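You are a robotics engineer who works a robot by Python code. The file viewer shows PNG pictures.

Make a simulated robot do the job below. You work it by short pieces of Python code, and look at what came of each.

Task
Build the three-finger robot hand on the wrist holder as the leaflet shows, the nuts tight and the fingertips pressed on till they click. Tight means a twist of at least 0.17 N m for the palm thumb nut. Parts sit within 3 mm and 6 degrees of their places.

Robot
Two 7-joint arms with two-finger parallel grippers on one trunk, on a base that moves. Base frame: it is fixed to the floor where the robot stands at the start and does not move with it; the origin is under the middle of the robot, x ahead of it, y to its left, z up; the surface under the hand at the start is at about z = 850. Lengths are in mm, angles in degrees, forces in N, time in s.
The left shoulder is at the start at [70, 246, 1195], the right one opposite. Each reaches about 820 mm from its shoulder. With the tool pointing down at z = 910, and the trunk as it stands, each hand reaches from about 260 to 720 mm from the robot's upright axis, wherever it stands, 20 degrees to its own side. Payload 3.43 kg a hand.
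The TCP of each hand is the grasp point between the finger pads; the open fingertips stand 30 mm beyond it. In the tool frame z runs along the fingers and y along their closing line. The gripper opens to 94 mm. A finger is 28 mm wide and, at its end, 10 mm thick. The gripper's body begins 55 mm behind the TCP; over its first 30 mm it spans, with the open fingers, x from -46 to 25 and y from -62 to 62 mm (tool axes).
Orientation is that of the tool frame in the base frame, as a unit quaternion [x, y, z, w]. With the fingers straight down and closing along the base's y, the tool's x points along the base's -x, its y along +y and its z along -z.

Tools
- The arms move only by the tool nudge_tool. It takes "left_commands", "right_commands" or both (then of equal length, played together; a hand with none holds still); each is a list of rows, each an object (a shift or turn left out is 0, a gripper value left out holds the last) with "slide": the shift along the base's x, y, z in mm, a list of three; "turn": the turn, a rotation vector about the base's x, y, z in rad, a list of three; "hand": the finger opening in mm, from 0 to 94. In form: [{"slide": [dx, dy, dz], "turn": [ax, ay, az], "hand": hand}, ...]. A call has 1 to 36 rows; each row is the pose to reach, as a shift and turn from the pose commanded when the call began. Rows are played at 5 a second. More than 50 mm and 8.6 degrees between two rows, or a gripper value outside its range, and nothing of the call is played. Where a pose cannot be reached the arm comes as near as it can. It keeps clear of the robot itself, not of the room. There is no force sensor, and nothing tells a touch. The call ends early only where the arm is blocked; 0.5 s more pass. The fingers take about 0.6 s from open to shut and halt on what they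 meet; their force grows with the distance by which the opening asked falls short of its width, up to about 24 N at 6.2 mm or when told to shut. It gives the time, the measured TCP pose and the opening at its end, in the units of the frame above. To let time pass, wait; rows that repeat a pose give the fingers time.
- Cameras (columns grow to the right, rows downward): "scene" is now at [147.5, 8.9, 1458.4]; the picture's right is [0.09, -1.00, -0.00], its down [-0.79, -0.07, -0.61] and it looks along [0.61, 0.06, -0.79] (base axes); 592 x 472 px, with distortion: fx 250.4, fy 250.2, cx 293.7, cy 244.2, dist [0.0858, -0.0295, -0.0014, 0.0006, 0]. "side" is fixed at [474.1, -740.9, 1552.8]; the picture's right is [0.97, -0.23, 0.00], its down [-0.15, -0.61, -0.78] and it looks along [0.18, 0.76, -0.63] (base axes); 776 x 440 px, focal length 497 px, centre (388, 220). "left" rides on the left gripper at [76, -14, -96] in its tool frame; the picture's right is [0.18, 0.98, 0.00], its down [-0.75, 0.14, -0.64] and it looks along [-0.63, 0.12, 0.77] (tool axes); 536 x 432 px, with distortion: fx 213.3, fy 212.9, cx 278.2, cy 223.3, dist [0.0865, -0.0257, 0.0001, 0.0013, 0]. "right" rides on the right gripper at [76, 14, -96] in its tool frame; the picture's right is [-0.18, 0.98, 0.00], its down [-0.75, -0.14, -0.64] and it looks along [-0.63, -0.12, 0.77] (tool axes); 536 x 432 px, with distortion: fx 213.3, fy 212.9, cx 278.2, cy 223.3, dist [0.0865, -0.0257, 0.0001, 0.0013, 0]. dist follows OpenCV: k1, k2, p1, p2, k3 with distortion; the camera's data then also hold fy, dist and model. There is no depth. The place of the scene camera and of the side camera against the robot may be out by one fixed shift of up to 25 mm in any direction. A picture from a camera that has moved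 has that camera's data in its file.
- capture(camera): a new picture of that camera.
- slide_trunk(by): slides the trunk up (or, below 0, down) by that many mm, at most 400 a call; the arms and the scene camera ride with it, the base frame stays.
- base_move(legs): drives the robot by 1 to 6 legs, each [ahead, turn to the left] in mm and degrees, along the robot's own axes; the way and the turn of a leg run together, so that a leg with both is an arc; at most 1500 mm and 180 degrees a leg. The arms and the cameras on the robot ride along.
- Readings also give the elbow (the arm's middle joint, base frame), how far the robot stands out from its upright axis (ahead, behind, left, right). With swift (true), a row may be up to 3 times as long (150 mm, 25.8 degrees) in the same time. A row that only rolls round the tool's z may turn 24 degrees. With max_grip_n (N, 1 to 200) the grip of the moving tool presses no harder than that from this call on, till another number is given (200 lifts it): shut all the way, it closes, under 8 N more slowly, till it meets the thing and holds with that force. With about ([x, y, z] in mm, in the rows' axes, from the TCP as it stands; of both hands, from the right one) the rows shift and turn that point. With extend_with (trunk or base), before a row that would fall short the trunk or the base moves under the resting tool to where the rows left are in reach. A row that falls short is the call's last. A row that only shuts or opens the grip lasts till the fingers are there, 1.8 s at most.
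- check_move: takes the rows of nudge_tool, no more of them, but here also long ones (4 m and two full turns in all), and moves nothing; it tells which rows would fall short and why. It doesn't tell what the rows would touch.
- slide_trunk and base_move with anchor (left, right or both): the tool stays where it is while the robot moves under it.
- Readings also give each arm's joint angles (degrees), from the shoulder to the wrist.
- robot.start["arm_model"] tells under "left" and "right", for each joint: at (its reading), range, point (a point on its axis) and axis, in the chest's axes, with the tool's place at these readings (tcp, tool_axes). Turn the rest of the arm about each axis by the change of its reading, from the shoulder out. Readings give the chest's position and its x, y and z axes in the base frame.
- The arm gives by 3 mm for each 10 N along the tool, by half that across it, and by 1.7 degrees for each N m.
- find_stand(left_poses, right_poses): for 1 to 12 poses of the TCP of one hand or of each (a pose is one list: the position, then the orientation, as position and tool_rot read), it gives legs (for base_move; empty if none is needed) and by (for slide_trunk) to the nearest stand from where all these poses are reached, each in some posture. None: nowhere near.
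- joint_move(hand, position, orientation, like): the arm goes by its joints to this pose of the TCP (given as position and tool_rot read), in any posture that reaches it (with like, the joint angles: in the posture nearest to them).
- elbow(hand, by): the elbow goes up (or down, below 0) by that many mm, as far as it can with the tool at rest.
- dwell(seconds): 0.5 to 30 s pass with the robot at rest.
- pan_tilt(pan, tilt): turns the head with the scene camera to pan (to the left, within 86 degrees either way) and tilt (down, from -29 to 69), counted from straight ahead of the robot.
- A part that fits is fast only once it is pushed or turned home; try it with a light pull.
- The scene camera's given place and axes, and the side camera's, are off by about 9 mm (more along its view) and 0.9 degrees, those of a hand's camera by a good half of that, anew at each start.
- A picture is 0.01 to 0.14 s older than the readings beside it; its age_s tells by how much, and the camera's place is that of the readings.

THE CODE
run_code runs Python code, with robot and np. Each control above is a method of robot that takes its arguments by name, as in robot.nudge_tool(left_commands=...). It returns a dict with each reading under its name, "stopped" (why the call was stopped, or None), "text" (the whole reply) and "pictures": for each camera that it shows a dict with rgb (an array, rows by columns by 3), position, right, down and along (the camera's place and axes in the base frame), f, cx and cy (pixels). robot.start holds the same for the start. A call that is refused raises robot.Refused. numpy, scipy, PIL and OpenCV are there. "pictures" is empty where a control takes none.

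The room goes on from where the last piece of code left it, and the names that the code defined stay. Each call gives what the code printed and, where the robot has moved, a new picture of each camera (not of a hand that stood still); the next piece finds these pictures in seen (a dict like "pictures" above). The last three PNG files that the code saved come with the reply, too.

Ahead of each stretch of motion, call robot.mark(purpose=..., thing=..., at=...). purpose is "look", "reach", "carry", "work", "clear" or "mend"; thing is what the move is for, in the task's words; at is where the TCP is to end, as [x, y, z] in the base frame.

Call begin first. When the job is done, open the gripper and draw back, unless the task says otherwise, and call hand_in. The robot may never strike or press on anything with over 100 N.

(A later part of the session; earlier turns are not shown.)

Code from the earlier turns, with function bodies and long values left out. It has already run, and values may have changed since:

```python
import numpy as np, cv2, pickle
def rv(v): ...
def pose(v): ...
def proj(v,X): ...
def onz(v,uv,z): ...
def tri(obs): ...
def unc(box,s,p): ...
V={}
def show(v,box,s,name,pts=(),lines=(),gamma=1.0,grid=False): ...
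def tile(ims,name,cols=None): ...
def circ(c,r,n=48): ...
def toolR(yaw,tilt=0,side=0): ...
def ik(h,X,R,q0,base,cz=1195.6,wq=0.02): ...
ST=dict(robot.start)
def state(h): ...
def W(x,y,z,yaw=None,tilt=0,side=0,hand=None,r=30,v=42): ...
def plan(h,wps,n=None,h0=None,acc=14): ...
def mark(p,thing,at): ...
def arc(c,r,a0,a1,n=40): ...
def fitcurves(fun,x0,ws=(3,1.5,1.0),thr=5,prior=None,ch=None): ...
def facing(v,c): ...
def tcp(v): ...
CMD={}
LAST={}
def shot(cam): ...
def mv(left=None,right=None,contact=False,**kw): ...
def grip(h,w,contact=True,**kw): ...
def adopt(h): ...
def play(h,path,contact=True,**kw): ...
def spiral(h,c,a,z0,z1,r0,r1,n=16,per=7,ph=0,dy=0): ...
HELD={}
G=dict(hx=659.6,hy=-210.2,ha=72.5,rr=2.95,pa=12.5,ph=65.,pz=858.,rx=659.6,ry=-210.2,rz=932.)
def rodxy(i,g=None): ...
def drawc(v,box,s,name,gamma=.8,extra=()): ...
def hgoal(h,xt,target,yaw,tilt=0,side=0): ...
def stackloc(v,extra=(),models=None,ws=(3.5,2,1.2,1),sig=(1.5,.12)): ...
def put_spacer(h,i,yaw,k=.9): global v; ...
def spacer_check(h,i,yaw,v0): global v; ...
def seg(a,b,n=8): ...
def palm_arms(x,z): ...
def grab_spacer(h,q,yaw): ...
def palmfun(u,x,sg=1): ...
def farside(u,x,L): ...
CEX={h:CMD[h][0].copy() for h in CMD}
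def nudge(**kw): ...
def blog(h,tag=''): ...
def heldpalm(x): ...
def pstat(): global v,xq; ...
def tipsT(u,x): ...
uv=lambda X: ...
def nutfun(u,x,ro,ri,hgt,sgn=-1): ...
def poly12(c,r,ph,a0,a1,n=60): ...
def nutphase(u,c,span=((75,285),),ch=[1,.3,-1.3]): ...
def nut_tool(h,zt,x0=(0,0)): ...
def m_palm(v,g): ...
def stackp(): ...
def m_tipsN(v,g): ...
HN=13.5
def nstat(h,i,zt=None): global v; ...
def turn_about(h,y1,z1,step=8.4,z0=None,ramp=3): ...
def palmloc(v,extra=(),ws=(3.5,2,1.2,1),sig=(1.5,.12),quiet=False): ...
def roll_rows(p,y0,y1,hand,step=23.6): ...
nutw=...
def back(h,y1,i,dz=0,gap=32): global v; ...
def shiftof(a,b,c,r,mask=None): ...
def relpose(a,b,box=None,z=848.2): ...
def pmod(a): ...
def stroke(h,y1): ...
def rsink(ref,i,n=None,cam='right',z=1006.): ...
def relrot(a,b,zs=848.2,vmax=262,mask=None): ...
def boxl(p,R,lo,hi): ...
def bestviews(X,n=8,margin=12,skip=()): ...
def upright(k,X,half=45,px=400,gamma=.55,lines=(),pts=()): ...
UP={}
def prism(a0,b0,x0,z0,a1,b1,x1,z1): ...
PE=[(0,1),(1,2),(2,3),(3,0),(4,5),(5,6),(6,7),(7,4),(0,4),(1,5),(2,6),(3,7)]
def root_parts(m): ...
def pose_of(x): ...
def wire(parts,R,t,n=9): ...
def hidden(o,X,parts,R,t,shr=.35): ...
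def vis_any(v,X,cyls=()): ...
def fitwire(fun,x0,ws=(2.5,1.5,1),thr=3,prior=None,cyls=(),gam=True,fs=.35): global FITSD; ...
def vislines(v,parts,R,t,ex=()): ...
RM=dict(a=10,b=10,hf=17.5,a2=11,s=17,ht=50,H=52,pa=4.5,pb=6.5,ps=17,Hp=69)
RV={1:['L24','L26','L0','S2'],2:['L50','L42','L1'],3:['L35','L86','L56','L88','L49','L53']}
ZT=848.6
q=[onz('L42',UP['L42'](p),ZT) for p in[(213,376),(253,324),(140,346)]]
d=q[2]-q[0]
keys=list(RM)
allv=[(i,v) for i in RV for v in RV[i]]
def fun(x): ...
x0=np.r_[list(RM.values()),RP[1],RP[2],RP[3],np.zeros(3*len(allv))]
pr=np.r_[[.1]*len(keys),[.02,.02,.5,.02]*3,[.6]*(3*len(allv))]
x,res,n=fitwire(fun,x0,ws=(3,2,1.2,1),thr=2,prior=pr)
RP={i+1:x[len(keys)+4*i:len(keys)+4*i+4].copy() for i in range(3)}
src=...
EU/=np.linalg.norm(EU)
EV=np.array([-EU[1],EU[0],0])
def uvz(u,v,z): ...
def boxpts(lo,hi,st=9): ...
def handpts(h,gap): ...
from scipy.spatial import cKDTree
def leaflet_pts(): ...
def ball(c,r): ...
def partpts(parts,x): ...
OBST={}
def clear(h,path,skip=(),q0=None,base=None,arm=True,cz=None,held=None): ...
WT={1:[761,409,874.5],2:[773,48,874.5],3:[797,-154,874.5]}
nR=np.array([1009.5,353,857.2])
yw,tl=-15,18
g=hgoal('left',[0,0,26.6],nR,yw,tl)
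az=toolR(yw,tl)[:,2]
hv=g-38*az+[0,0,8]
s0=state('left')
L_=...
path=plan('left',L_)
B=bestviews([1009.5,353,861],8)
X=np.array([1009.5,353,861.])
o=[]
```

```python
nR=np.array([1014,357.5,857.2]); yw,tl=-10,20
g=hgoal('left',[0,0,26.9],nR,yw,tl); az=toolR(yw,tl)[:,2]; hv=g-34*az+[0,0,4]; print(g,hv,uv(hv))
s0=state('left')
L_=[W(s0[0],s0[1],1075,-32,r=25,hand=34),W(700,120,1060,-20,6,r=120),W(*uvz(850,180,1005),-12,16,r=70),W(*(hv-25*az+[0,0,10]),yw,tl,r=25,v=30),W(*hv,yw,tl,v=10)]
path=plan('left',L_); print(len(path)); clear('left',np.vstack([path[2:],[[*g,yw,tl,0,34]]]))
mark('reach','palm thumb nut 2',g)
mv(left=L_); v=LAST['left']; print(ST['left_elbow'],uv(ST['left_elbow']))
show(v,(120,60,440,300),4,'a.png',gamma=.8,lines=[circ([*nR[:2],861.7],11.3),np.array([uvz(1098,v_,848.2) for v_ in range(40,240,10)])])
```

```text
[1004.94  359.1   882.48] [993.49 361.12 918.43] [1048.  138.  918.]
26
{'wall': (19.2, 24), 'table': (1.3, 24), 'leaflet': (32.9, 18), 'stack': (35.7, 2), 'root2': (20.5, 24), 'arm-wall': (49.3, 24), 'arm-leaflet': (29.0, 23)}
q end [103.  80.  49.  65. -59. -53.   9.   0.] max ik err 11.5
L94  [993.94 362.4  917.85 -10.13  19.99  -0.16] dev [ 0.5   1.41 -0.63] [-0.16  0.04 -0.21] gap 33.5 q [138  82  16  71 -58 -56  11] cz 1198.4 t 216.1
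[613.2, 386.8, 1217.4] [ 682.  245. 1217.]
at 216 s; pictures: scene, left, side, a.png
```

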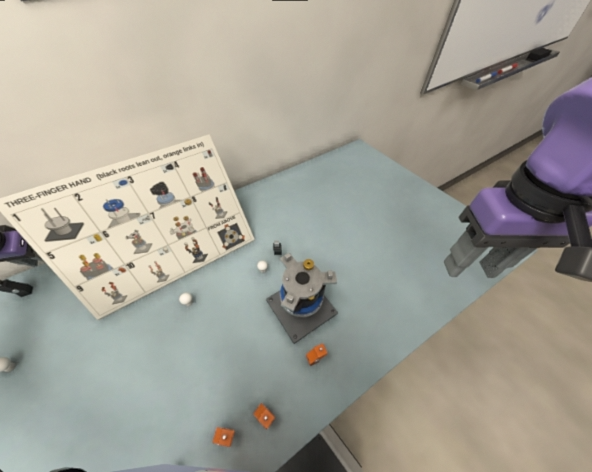

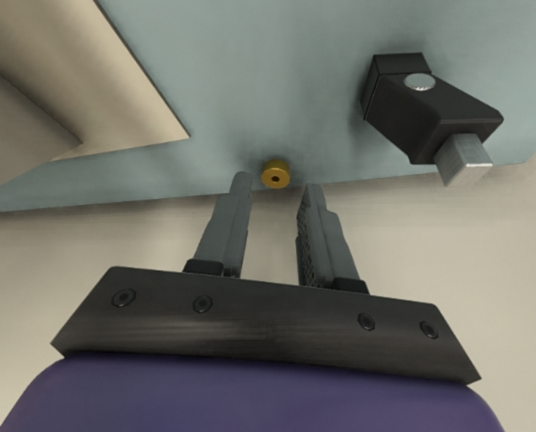

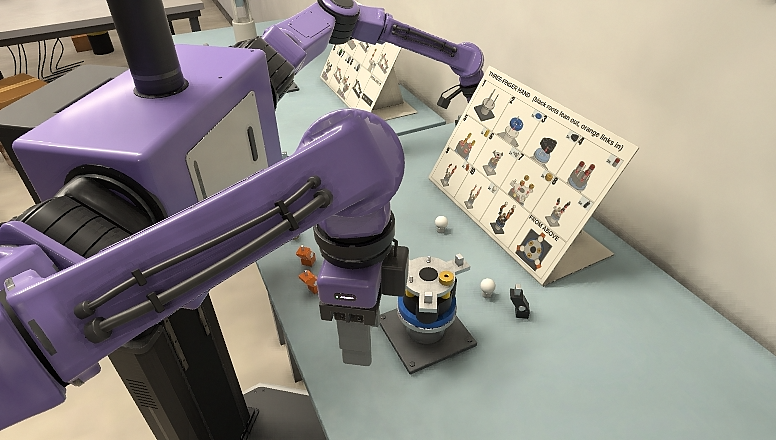

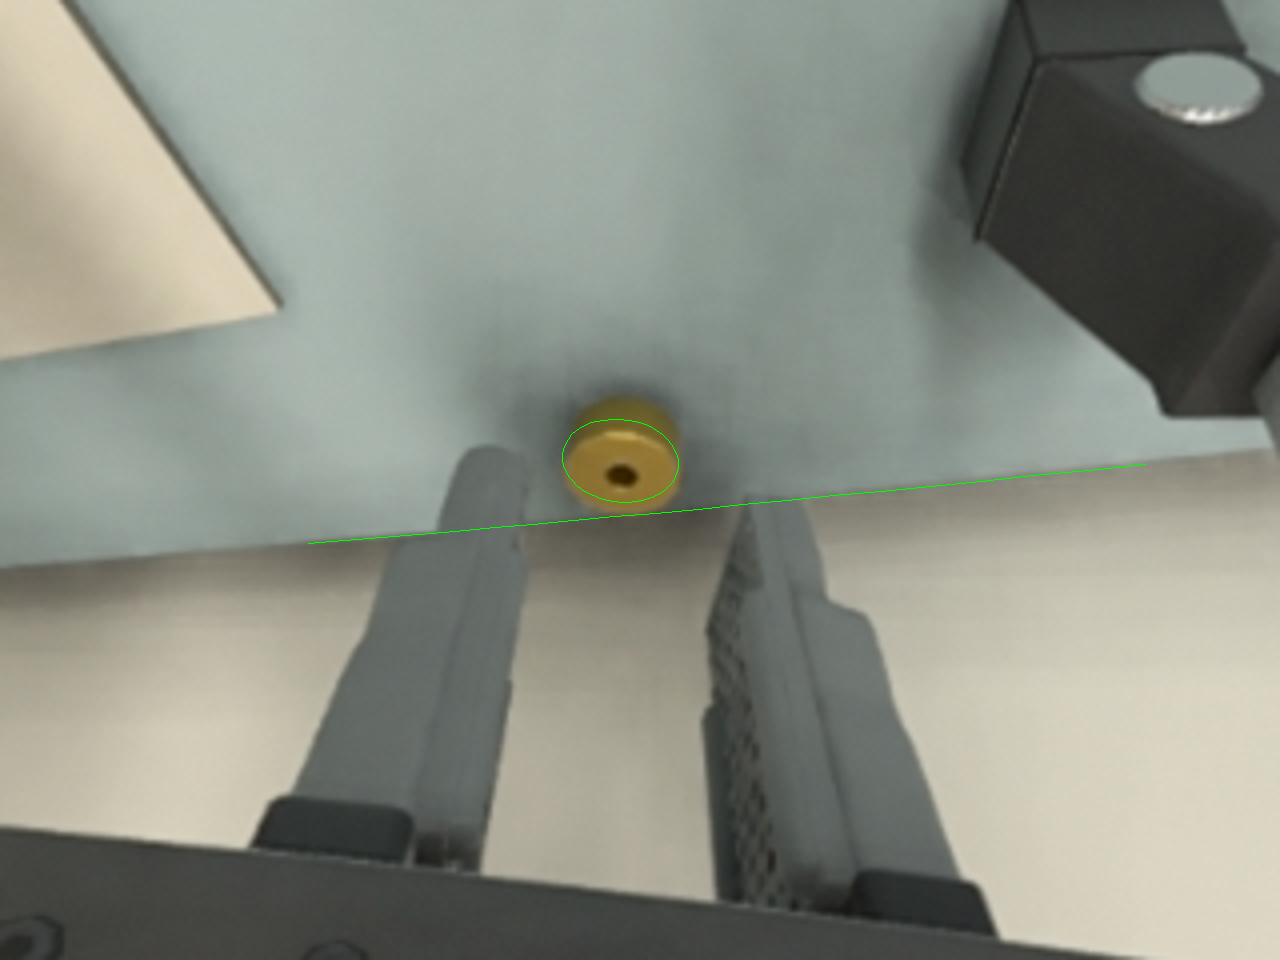

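```python
v='L94'
def rootfit(views,x0,m=None,prior=(.02,.02,.02,.02),ws=(3,2,1.2,1),thr=2):
    parts=root_parts(m or RM)
    x,res,n=fitwire(lambda x:[(u,parts,*pose_of(x),[]) for u in views],x0,ws=ws,thr=thr,prior=np.array(prior)); print('root',x,res,n,'sd',FITSD); return x
xr=rootfit([v],RP[2])
def nutfree(u,x0,ws=(3,1.5,1)):
    def fn(x):
        c=[x[0],x[1],x0[2]]; a=facing(u,c); return [(u,circ(c,3.25,20)),(u,arc(c,11.3,a+110,a+250,24)),(u,arc(c,11.2,a-50,a+50,16))]
    x,res,n=fitcurves(fn,x0[:2],ws=ws); X=np.r_[x,x0[2]]; print('nut',X,res,n,'phase',np.round(nutphase(u,X),2)); return X
X0=onz(v,unc((120,60),4,(621,475)),861.7); print(X0); X=nutfree(v,X0); print(uv(X))
tile([upright(v,X,30,600,lines=[circ(X,11.3),circ(X-[0,0,9],11.3),circ(X,3.25)]),upright(v,xr[:3]+[0,8,35],48,600,lines=vislines(v,root_parts(RM),*pose_of(xr)))],'a.png')
print(tri([(v,proj(v,X)[0]),('L0',proj('L0',[1014,357.5,861.7])[0])]))
```

```text
root [952.07 417.03 849.07  91.63] 0.32 125 sd [0.07 0.08 0.11 0.13]
[1017.25  357.58  861.7 ]
nut [1017.36  357.69  861.7 ] 0.273280023820309 61 phase [29.9   0.06 11.08]
[1071.  129.  862.]
(array([1017.03,  357.73,  861.84]), array([ 0.03, -0.16, -0.19,  0.63]))
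at 216 s; pictures: a.png
```

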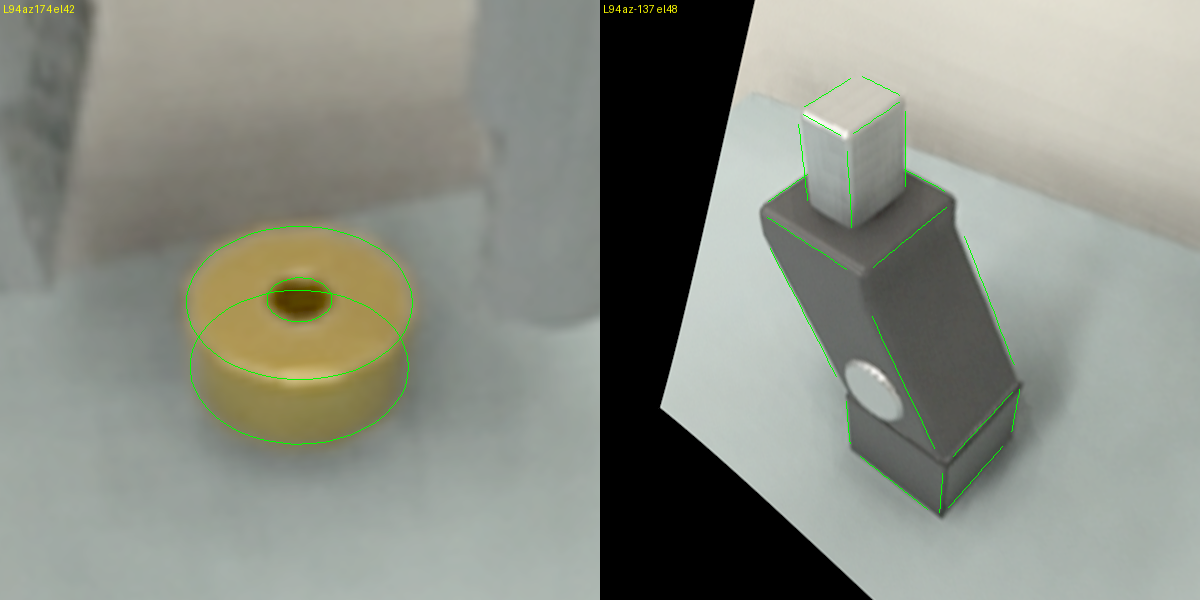

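```python
nR=np.r_[X[:2],857.2]; yw,tl=-5,20; R=toolR(yw,tl)
# nut 3 mm to the wall side of the pads' middle; lowest fingertip corner 2 mm over the table
zt=848.4+2.0+30*np.cos(np.radians(tl))+14*np.sin(np.radians(tl))
k=(zt+(-3*R[2,0])-nR[2])/(-R[2,2]); g=nR-R@[-3,0,k]; print(g,k)
L_=[W(*(g-12*R[:,2]),yw,tl,r=6,v=10),W(*g,yw,tl,v=6)]
clear('left',plan('left',L_))
mark('reach','palm thumb nut 2',g)
mv(left=L_); v=LAST['left']; X1=nutfree(v,X); p,R1=tcp(v); print('in tool',(X1-[0,0,4.5]-p)@R1)
show(v,(200,140,350,250),6,'a.png',gamma=.8);
```

```text
[1004.69  358.8   883.38] 28.951085129689073
{'wall': (21.1, 5), 'table': (2.2, 5), 'leaflet': (37.1, 5), 'root2': (19.7, 5), 'arm-wall': (51.5, 5), 'arm-leaflet': (23.0, 3)}
q end [122.  73.  19.  67. -51. -45.  12.   0.] max ik err 0.0
L95  [1004.96  357.76  884.21   -5.18   19.95   -0.07] dev [ 0.38 -1.45  1.17] [-0.08  0.08 -0.3 ] gap 33.5 q [123  74  19  66 -51 -45  11] cz 1198.5 t 217.9
nut [1018.81  357.72  861.7 ] 0.1977073448969967 55 phase [29.52  0.08 11.27]
in tool [-3.75  1.25 30.1 ]
at 218 s; pictures: scene, left, side, a.png
```

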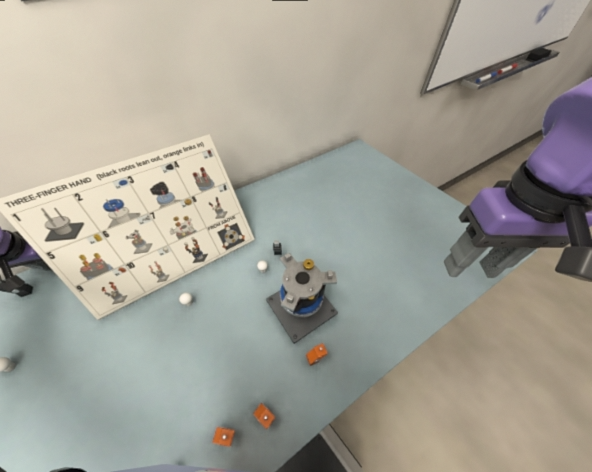

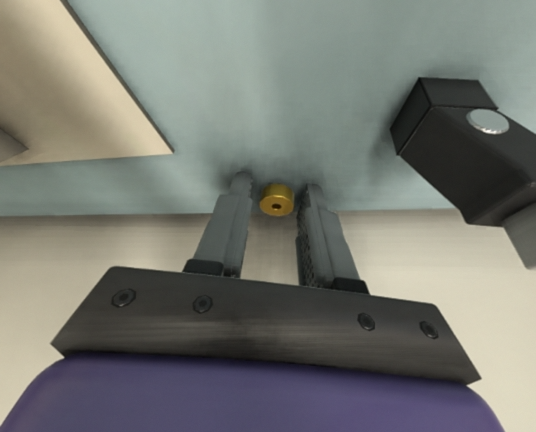

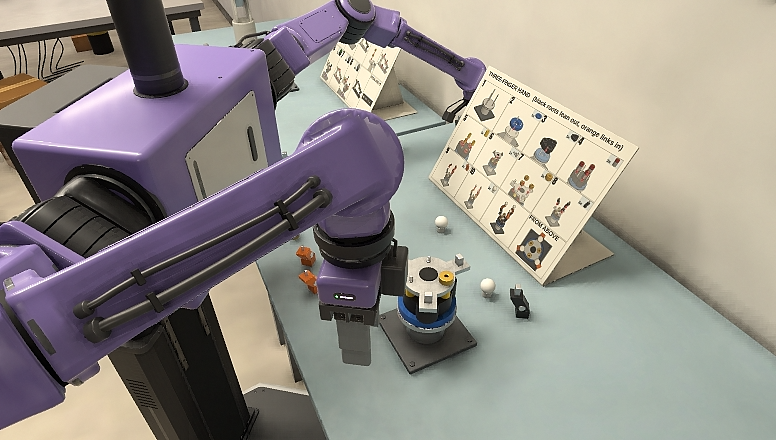

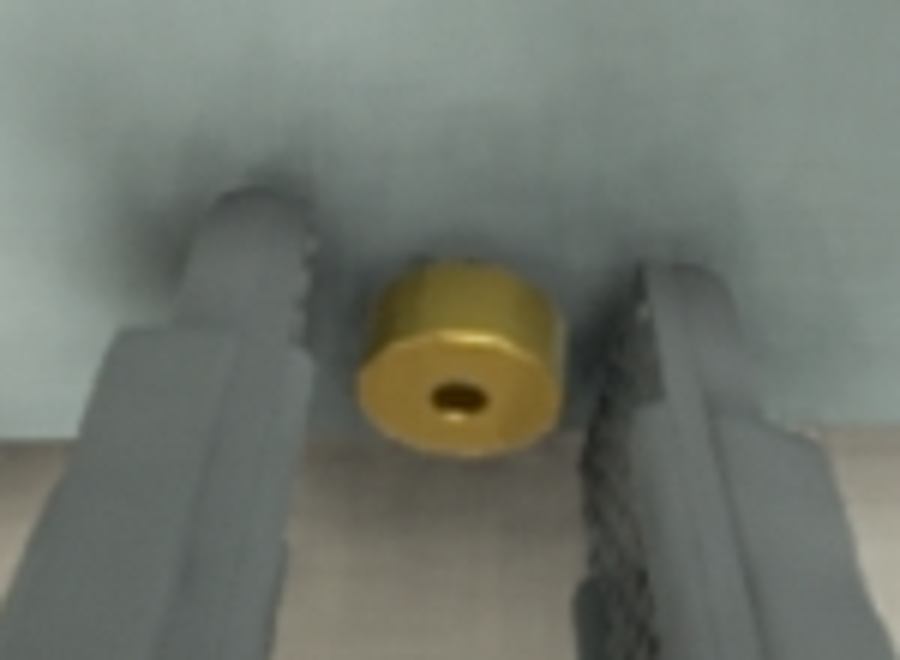

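```python
parts=root_parts(RM); Rr,tr=pose_of(xr)
def fn(x):
    c=X+x; a=facing('L95',c)
    return [('L95',parts,Rr,tr+x,[circ(c,3.25,20),arc(c,11.3,a+110,a+250,24),arc(c,11.2,a-50,a+50,16)])]
x,res,n=fitwire(fn,[.8,0,.8],prior=np.array([.05]*3),thr=2); print(x,res,n,FITSD)
p,R1=tcp('L95'); print('tcp in L94 frame',p-x,'nut in tool',(X+x-[0,0,4.5]-p)@R1, 'corner over table',(p-x+R1@[14,0,30])[2]-xr[2])
```

```text
[ 0.04 -0.5   0.94] 0.3 138 [0.05 0.07 0.08]
tcp in L94 frame [1004.92  358.26  883.27] nut in tool [-2.8   0.59 28.75] corner over table 1.2188283774172533
at 218 s; pictures: none, as the robot has not moved
```

```python
h='left'; grip(h,0); v=LAST[h]; T=v+'t'
def nutT(T,x0,prior=(.02,.02,.02,.05,.05)):
    """top centre and axis of a held nut in the tool frame: x=[x,y,z,turn about y,turn about x]"""
    def fn(x):
        Q=rv([0,np.radians(x[3]),0])@rv([np.radians(x[4]),0,0]); c=np.array(x[:3]); A=lambda r,a0,a1,z=0,n=18:arc([0,0,z],r,a0,a1,n)@Q.T+c
        return [(T,A(3.25,0,360)),(T,A(11.2,130,230)),(T,A(11.1,-50,50)),(T,A(11.15,-45,45,9))]
    x,res,n=fitcurves(fn,x0,ws=(2,1.2,1),prior=np.array(prior)); print('nutT',x,res,n); return x,fn(x)
ax=R1.T@[0,0,-1]; print(ax); a0=np.degrees(np.arctan2(ax[0],ax[2]))
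c0=np.array([-2.8,0,28.75])-4.5*ax
xn,Cs=nutT(T,[*c0,a0,0],prior=(.05,.05,1,.3,.5))
show(T,(235,165,320,235),10,'a.png',gamma=.7,lines=[c for _,c in Cs]);
```

```text
L96  [1004.96  357.76  884.21   -5.18   19.95   -0.07] dev [ 0.34 -0.41  0.16] [-0.03  0.04 -0.1 ] gap 21.4 q [123  74  19  66 -50 -45  11] cz 1198.4 t 218.5
[0.34 0.   0.94]
nutT [-0.24 -0.55 19.34 19.12  0.26] 0.22192516917766383 74
at 219 s; pictures: scene, left, side, a.png
```

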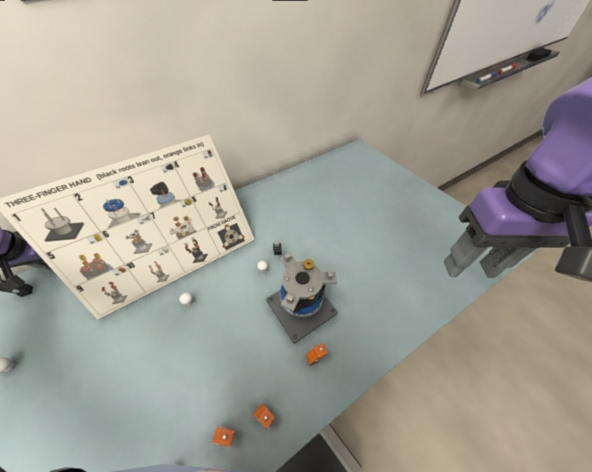

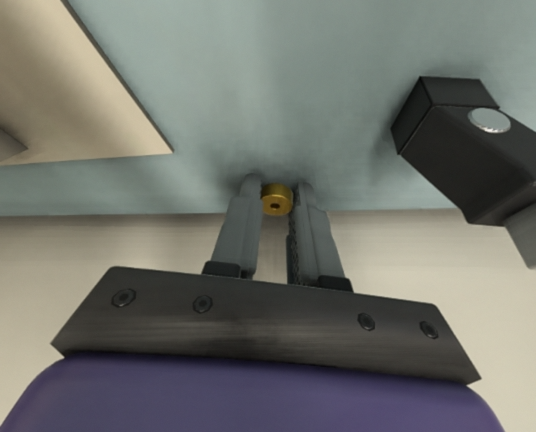

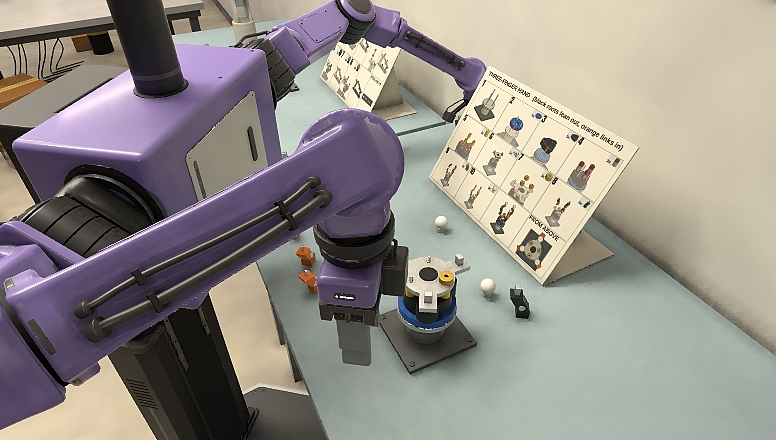

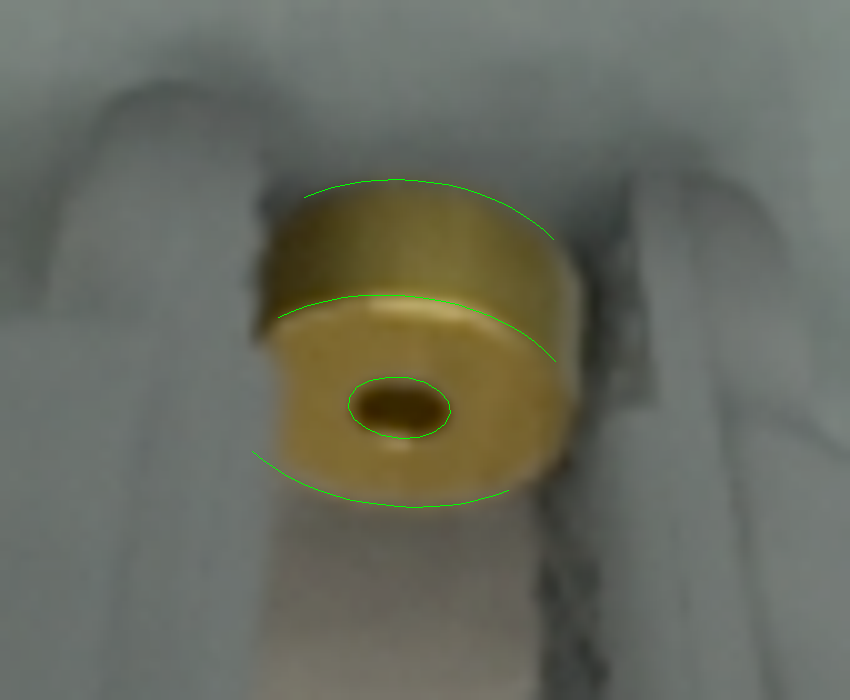

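```python
xn,Cs=nutT(T,[*c0,a0,0],prior=(.05,.05,30,1,2))
axn=rv([0,np.radians(xn[3]),0])@[0,0,1]; xb=xn[:3]+HN*axn; print(xb)
g=hgoal(h,xb,[*rodxy(0)[:2],1005],50,20); s0=state(h); az=toolR(*s0[3:])[:,2]
L_=[W(*(s0[:3]-45*az+[0,0,25]),-7,20,r=30,v=30),W(*uvz(850,180,1005),-5,20,r=70),W(700,100,1062,15,20,r=120),W(g[0],g[1],g[2]+30,50,20,r=22,v=34),W(*g,50,20,v=8)]
path=plan(h,L_); print(len(path),g); clear(h,path,skip=('stack',))
r=mv(left=L_,check=True)
if 'every row' in r['text']:
    mark('carry','palm thumb nut 2',g-[0,0,12])
    mv(left=L_); v=LAST[h]; HELD[v]=[([-3,0],13,22,40)]
    palmloc(v); p,R=tcp(v); x2,Cs=nutT(v+'t',xn,prior=(.05,.05,30,1,2)); xb=x2[:3]+HN*axn; print('off',p+R@xb-[*rodxy(0)[:2],1000],'axis',R@axn); blog(h)
    drawc(v,(150,40,420,280),4,'a.png',gamma=1.1)
```

```text
nutT [-3.65  0.21 24.52 16.79 -0.01] 0.2179577907921262 69
[ 0.25  0.21 37.44]
26 [ 661.08 -190.26 1040.27]
{'wall': (23.6, 0), 'table': (11.4, 0), 'leaflet': (30.5, 4), 'root2': (25.5, 0), 'arm-wall': (53.0, 0), 'arm-leaflet': (21.5, 1)}
q end [141.  -4.  48. 104. -25. -79. 170.   0.] max ik err 43.0
26 rows; left hand would fall short: row 11, 12, 13, 14, 15, 16, 17, 18, 19, 20, 21, 22, 23, 24, 25, 26 (row 11: joint 4 at its end (1 is at the shoulder); short by 5.0 mm and 0.0 degrees; another posture of the arm reaches the last pose; with extend_with the robot looks for a place from which the rows are in reach)
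at 219 s; pictures: scene, side
```

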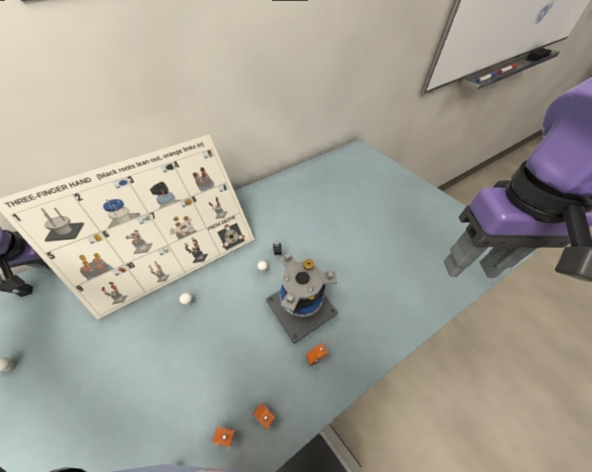

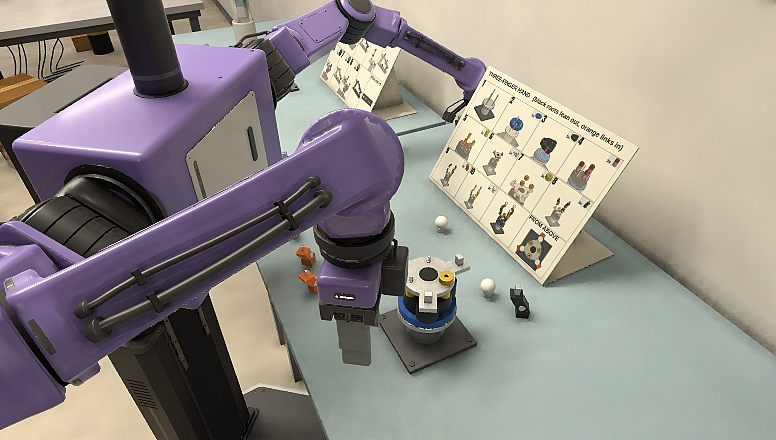

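```python
def nutT2(T,x0,tl):
    Q=rv([0,np.radians(tl),0])
    def fn(x):
        c=np.array([x[0],x[1],x0[2]]); A=lambda r,a0,a1,z=0,n=18:arc([0,0,z],r,a0,a1,n)@Q.T+c
        return [(T,A(3.1,0,360)),(T,A(11.1,140,220)),(T,A(11.0,-40,40))]
    x,res,n=fitcurves(fn,x0[:2],ws=(2,1.2,1)); print('nutT',x,res,n); return np.r_[x,x0[2]]
axn=rv([0,np.radians(20),0])@[0,0,1]; xt=nutT2(T,xn[:3],20); xb=xt+HN*axn; print(xb)
g=hgoal(h,xb,[*rodxy(0)[:2],1005],35,20); s0=state(h); az=toolR(*s0[3:])[:,2]
L_=[W(*(s0[:3]-45*az+[0,0,25]),-7,20,r=30,v=30),W(*uvz(860,178,1000),-5,20,r=70),W(785,90,1058,10,20,r=120),W(g[0],g[1],g[2]+30,35,20,r=22,v=34),W(*g,35,20,v=8)]
path=plan(h,L_); print(len(path),g); clear(h,path,skip=('stack',))
r=mv(left=L_,check=True)
if 'every row' in r['text']:
    mark('carry','palm thumb nut 2',g-[0,0,12])
    mv(left=L_); v=LAST[h]; HELD[v]=[([-3,0],13,22,40)]
    palmloc(v); p,R=tcp(v); xt=nutT2(v+'t',xt,20); xb=xt+HN*axn; print('off',p+R@xb-[*rodxy(0)[:2],1000],'axis',R@axn); blog(h)
    drawc(v,(150,40,420,280),4,'a.png',gamma=1.1)
```

```text
nutT [-4.14  0.2 ] 0.35516354862357075 44
[ 0.48  0.2  37.21]
26 [ 659.07 -187.7  1040.13]
{'wall': (23.5, 0), 'table': (11.3, 0), 'leaflet': (30.6, 4), 'root2': (25.4, 0), 'arm-wall': (52.9, 0), 'arm-leaflet': (21.5, 1)}
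q end [132.   6.  58. 109. -40. -87. 170.   0.] max ik err 0.0
26 rows; every row is in reach
L97  [ 656.89 -187.64 1040.14   35.08   19.88    0.25] dev [-2.51  0.07  0.02] [0.15 0.26 0.19] gap 21.4 q [141   0  50 109 -33 -77 161] cz 1197.9 t 224.3
L97 adj [-0.16  0.04  0.07] [0.05 0.22 0.69] n 66 res 0.13 tcp [ 656.81 -187.51 1040.58] [35.19 19.76  0.14]
nutT [-3.71  0.16] 0.23340082996340375 47
off [-2.75 -0.05  5.26] axis [-0. -0. -1.]
bias [-2.36  0.68  0.38] mean [-0.55  0.18  0.09]
at 224 s; pictures: scene, left, side, a.png
```

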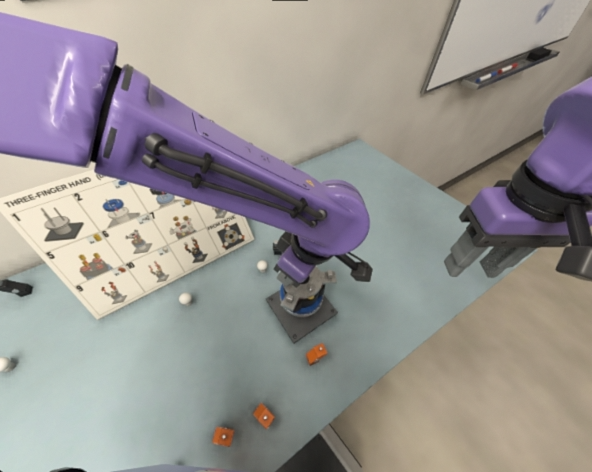

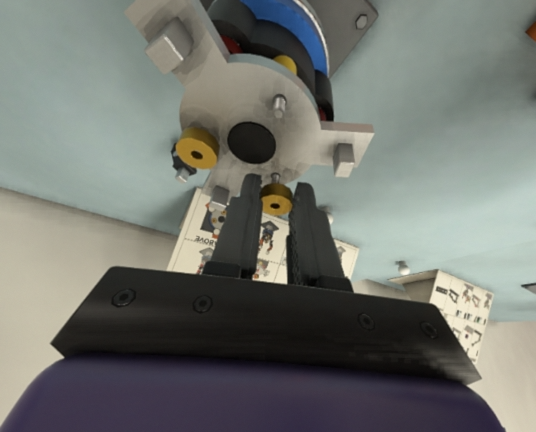

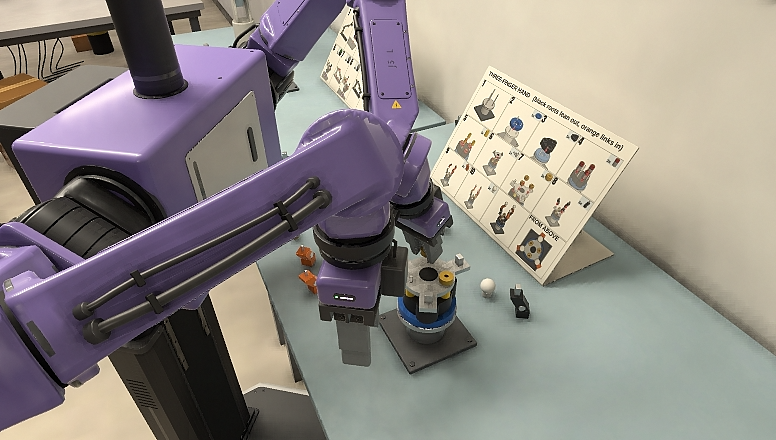

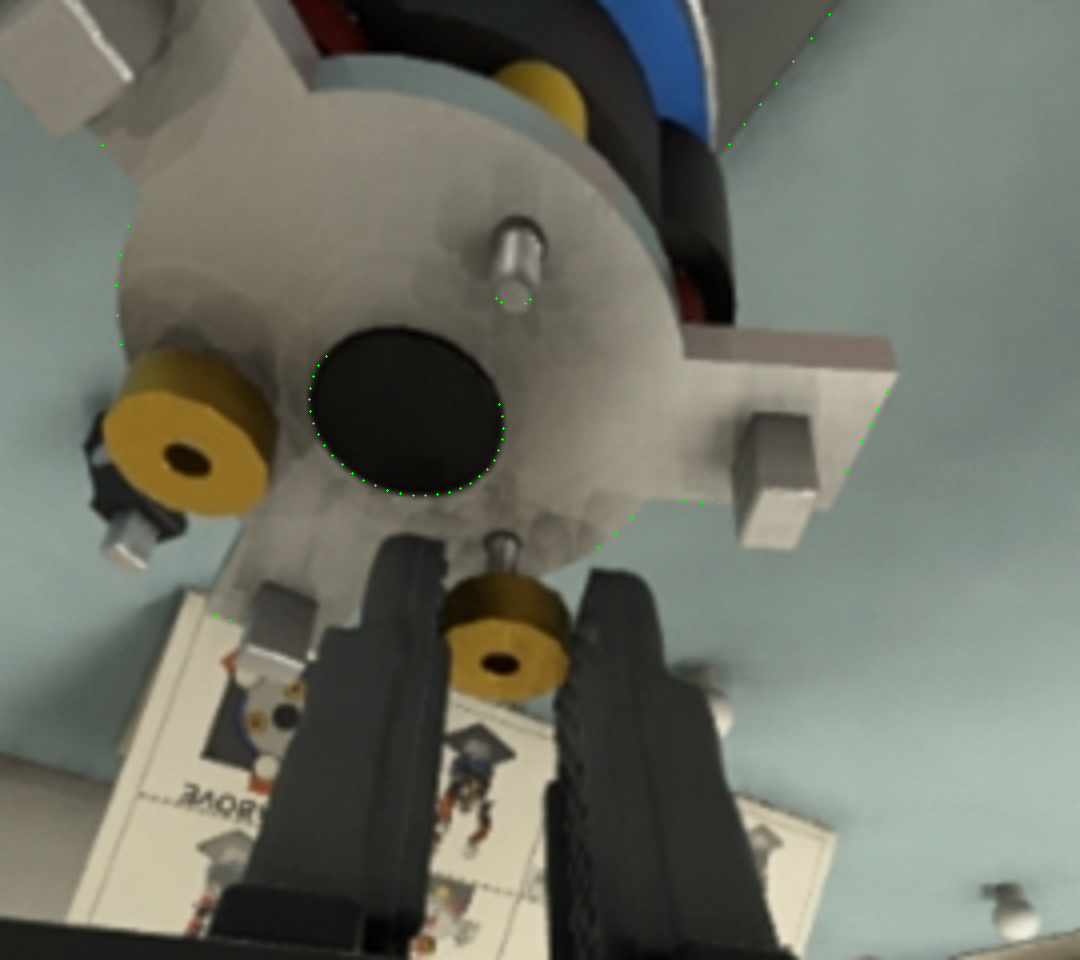

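```python
adopt(h); s0=state(h)
mv(left=[W(s0[0]+2.2,s0[1]+0.05,s0[2]-3.8,35,20,v=3)],contact=True); v=LAST[h]; HELD[v]=[([-3,0],13,22,40)]
palmloc(v); p,R=tcp(v); xt=nutT2(v+'t',xt,20); xb=xt+HN*axn; print('off',p+R@xb-[*rodxy(0)[:2],1000],'axis',R@axn); blog(h)
dv=shot('side'); rr=shot('right'); Xn=p+R@xt
tile([upright(k,Xn-[0,0,8],25,500,gamma=.8,lines=[circ(Xn,11.2),circ(Xn-[0,0,9],11.2),circ([*rodxy(0)[:2],1000],2.2),circ([*rodxy(0)[:2],990.5],3.3)]) for k in(v,rr,dv)],'a.png')
```

```text
adopted [ 656.81 -187.51 1040.58   35.19   19.76    0.14]
L98  [ 659.01 -187.46 1036.78   35.     20.      0.  ] dev [ 1.04  0.18 -0.66] [ 0.47 -0.38 -0.34] gap 21.4 q [143  -2  49 109 -32 -74 158] cz 1197.2 t 225.1
L98 adj [-0.13 -0.1   0.11] [-0.18 -0.77  0.21] n 67 res 0.13 tcp [ 659.85 -188.03 1036.31] [34.78 20.59  0.  ]
nutT [-3.75  0.15] 0.24097598676061507 51
off [ 0.84 -0.41  1.18] axis [ 0.01  0.01 -1.  ]
bias [-1.53  0.11 -0.09] mean [-0.65  0.18  0.07]
at 225 s; pictures: scene, left, side, a.png
```

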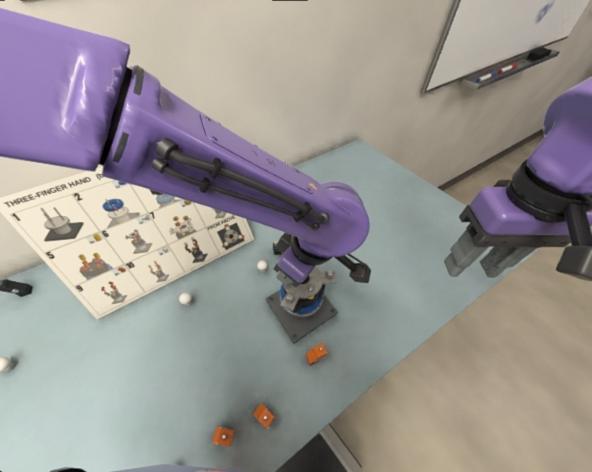

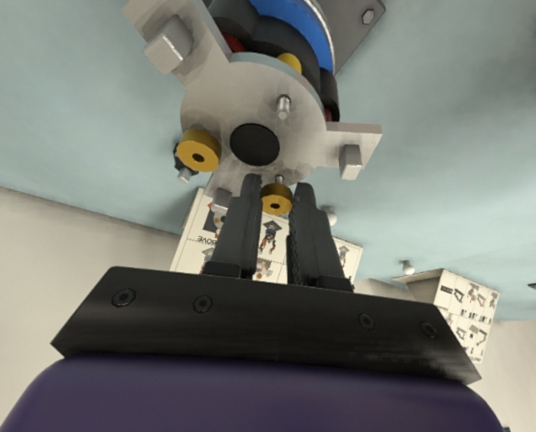

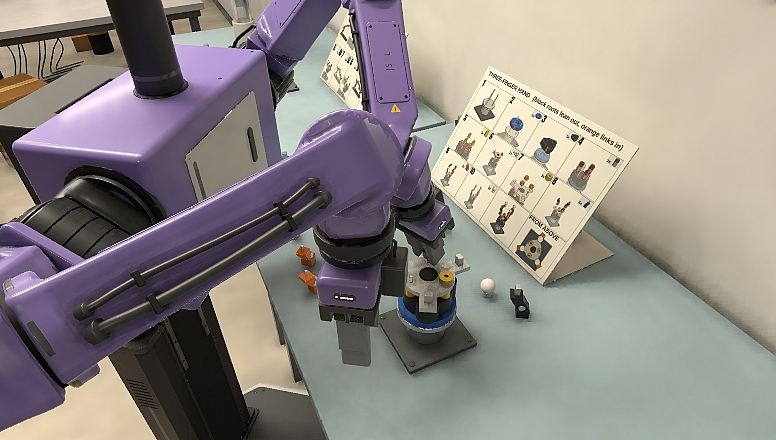

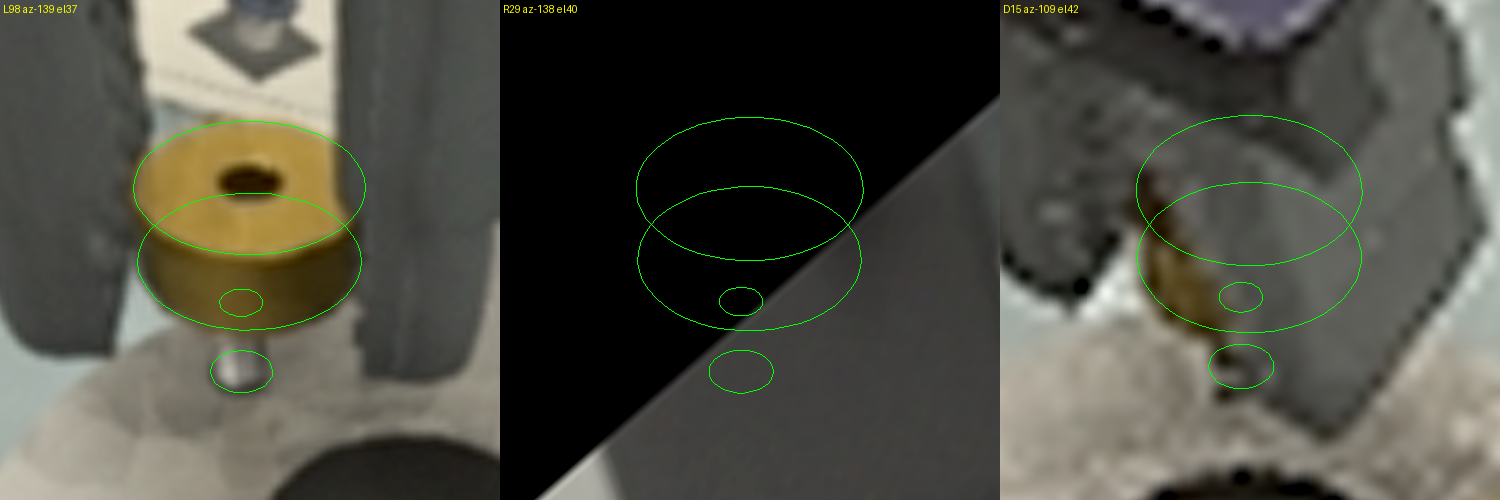

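```python
s0=state(h); p,R=tcp(v); off=p+R@xb-[*rodxy(0)[:2],1000]
c=s0[:2]-0.8*off[:2]; zc=s0[2]-off[2]; a=[35,20,0]
play(h,np.vstack([[[*c,zc+.9,*a,0]],spiral(h,c,a,zc+.3,zc-1.4,.6,.4,n=5,per=5),[[*c,zc-2.8,*a,0],[*c,zc-4.2,*a,0]]]))
v=LAST[h]; HELD[v]=[([-3,0],13,22,40)]
palmloc(v); p,R=tcp(v); xt=nutT2(v+'t',xt,20); xb=xt+HN*axn; print('off',p+R@xb-[*rodxy(0)[:2],1000],'axis',R@axn); blog(h)
Xn=p+R@xt
tile([upright(k,Xn-[0,0,8],25,500,gamma=.8,lines=[circ(Xn,11.2),circ(Xn-[0,0,9],11.2),circ([*rodxy(0)[:2],990.5],3.3)]) for k in(v,)],'a.png')
```

```text
L99  [ 658.34 -187.13 1031.4    35.     20.      0.  ] dev [ 1.95  0.35 -0.41] [ 0.47 -0.28 -0.28] gap 21.4 q [145  -5  46 109 -31 -71 156] cz 1197.9 t 226.9
L99 adj [-0.13 -0.13  0.01] [-0.93 -0.22  0.47] n 63 res 0.14 tcp [ 659.5  -187.14 1031.48] [34.72 20.53  0.04]
nutT [-3.68  0.16] 0.2337044329114456 45
off [ 0.38  0.44 -3.7 ] axis [ 0.01  0.01 -1.  ]
bias [-1.21  0.68  0.45] mean [-0.7   0.22  0.11]
at 227 s; pictures: scene, left, side, a.png
```

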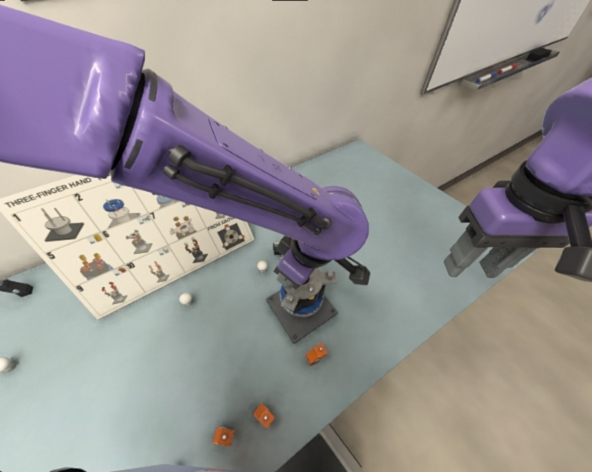

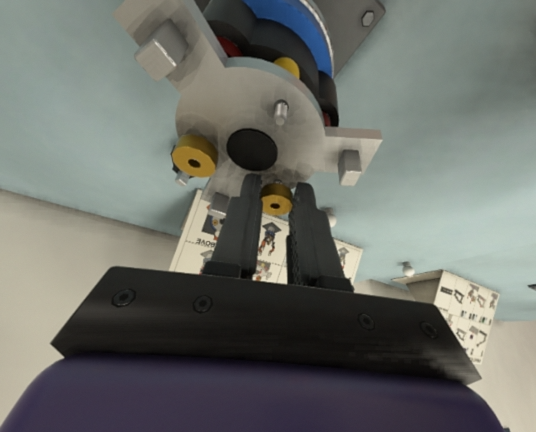

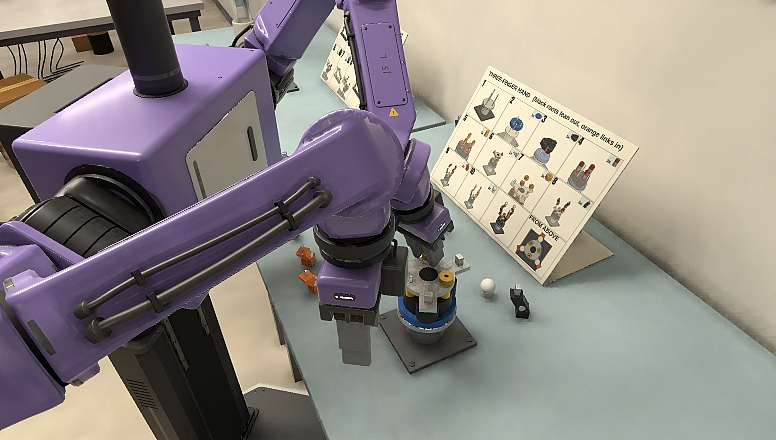

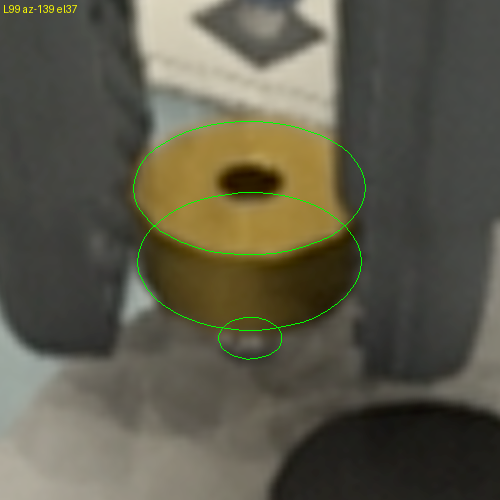

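```python
CMD[h]=(CEX[h]+[-0.3,0,-0.1],CMD[h][1]); s0=state(h); p0=s0[:3]+[-.2,-.2,-2.7]; pe=np.r_[rodxy(0)[:2],1026.3]
piv=np.r_[rodxy(0)[:2],1002]; rows=[[*(s0[:3]+p0)/2,35,20,0,0],[*p0,35,20,0,0],[*p0,35,20,0,32]]
d0=toolR(35,20).T@(p0-piv); d1=toolR(35).T@(pe-piv)
for f in(.2,.5,.8,1): rows.append([*(piv+toolR(35,20*(1-f))@(d0+(d1-d0)*f)),35,20*(1-f),0,32])
print(np.round(rows,1)); mark('work','palm thumb nut 2',pe)
play(h,rows); v=LAST[h]; NUTS=[2,0]; HELD[v]=[]; palmloc(v); blog(h); nutw(v,0,1007); X=nutfree(v,[*rodxy(0)[:2],1007.4]); print(X[:2]-rodxy(0)[:2])
show(v,(200,120,350,250),6,'a.png',gamma=.8);
```

```text
[[ 660.3 -187.9 1029.6   35.    20.     0.     0. ]
 [ 660.2 -188.  1028.2   35.    20.     0.     0. ]
 [ 660.2 -188.  1028.2   35.    20.     0.    32. ]
 [ 662.1 -186.4 1028.2   35.    16.     0.    32. ]
 [ 664.8 -184.1 1027.9   35.    10.     0.    32. ]
 [ 667.4 -181.9 1027.1   35.     4.     0.    32. ]
 [ 669.  -180.5 1026.3   35.     0.     0.    32. ]]
L100  [ 669.01 -180.5  1026.3    35.     -0.      0.  ] dev [0.92 0.91 0.08] [ 0.06 -0.22 -0.24] gap 31.4 q [138  13  46 112 -31 -63 143] cz 1197.7 t 229.0
L100 adj [-0.24  0.1  -0.03] [0.63 0.4  0.44] n 85 res 0.12 tcp [ 670.42 -179.61 1026.49] [34.73 -0.01 -0.22]
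bias [1.11 0.89 0.09] mean [-0.55  0.28  0.11]
nut top z [1009.18] 0.24962740541218725 61 phase [ 8.5   0.09 11.07]
nut [ 669.76 -179.45 1007.4 ] 0.13782902351529347 61 phase [ 8.37  0.09 11.25]
[0.75 1.05]
at 229 s; pictures: scene, left, side, a.png
```

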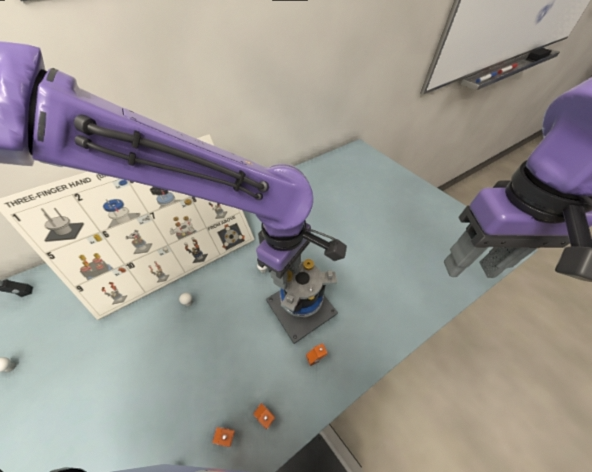

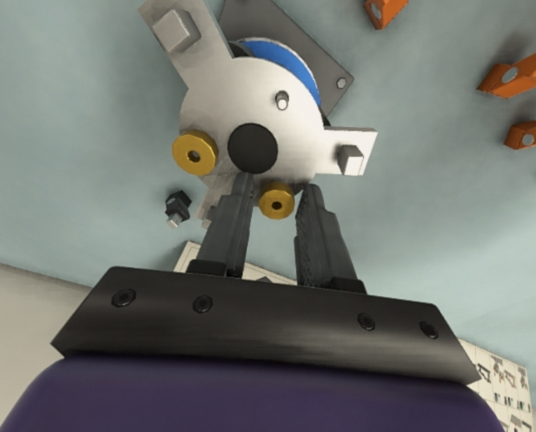

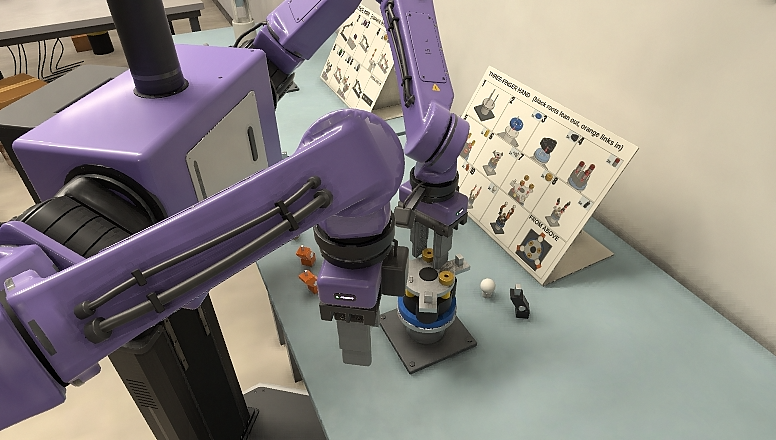

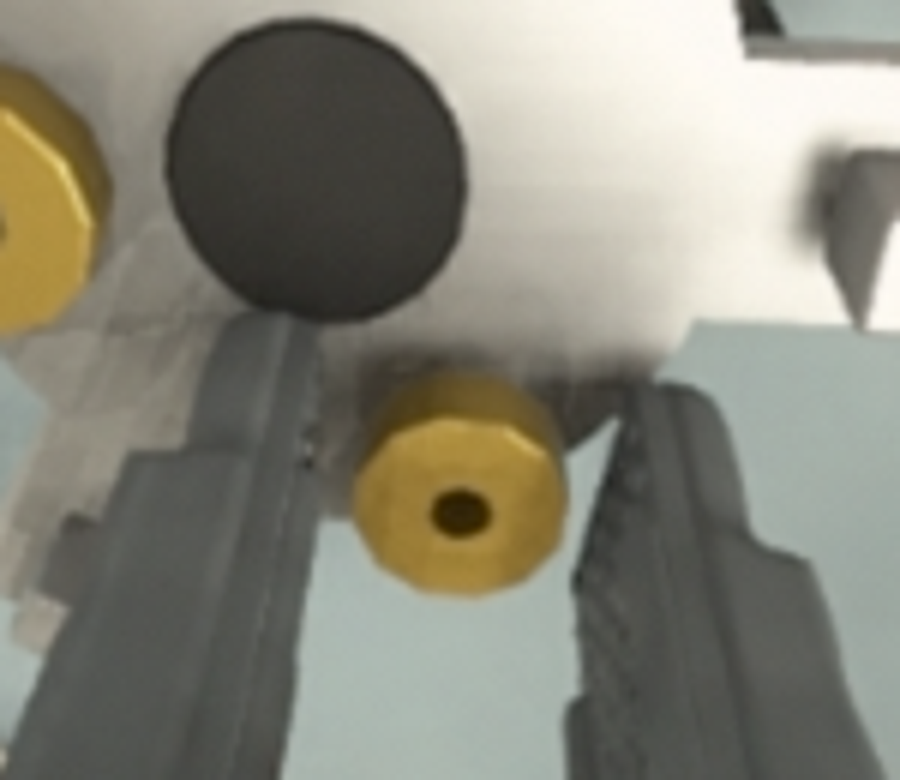

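```python
shot('right'); R0ref=LAST['right']
s0=state(h); p=s0[:3]+[-1.0,-0.7,0]; pd=p-[0,0,3]
rows=[[*p,36,0,0,32],[*p,36,0,0,0],[*(p-[0,0,1.8]),34,0,0,0],[*pd,27,0,0,0]]+roll_rows(pd,27,-295,0)
play(h,rows); v=LAST[h]; HELD[v]=[([0,0],13,17,35)]; palmloc(v); blog(h)
print('phase',nutphase(v+'t',[0,0,19.5],((135,225),(-45,45))))
show(v,(235,165,320,235),8,'a.png',gamma=.7);
```

```text
L101  [ 668.01 -181.2  1023.3  -295.     -0.      0.  ] dev [1.35 1.16 1.99] [ 0.21 -0.43  0.05] gap 21.7 q [  80   29  103  112  -51 -126 -144] cz 1194.6 t 233.3
L101 adj [0.48 0.36 0.29] [ 0.87 -1.42 -0.75] n 111 res 0.17 tcp [ 669.25 -180.56 1025.06] [-294.66    0.65    0.23]
bias [0.94 0.64 1.66] mean [-0.44  0.3   0.23]
phase (np.float64(29.222818286329602), np.float64(0.01854659798040529), np.float64(11.159601587157088))
at 233 s; pictures: scene, left, side, a.png
```

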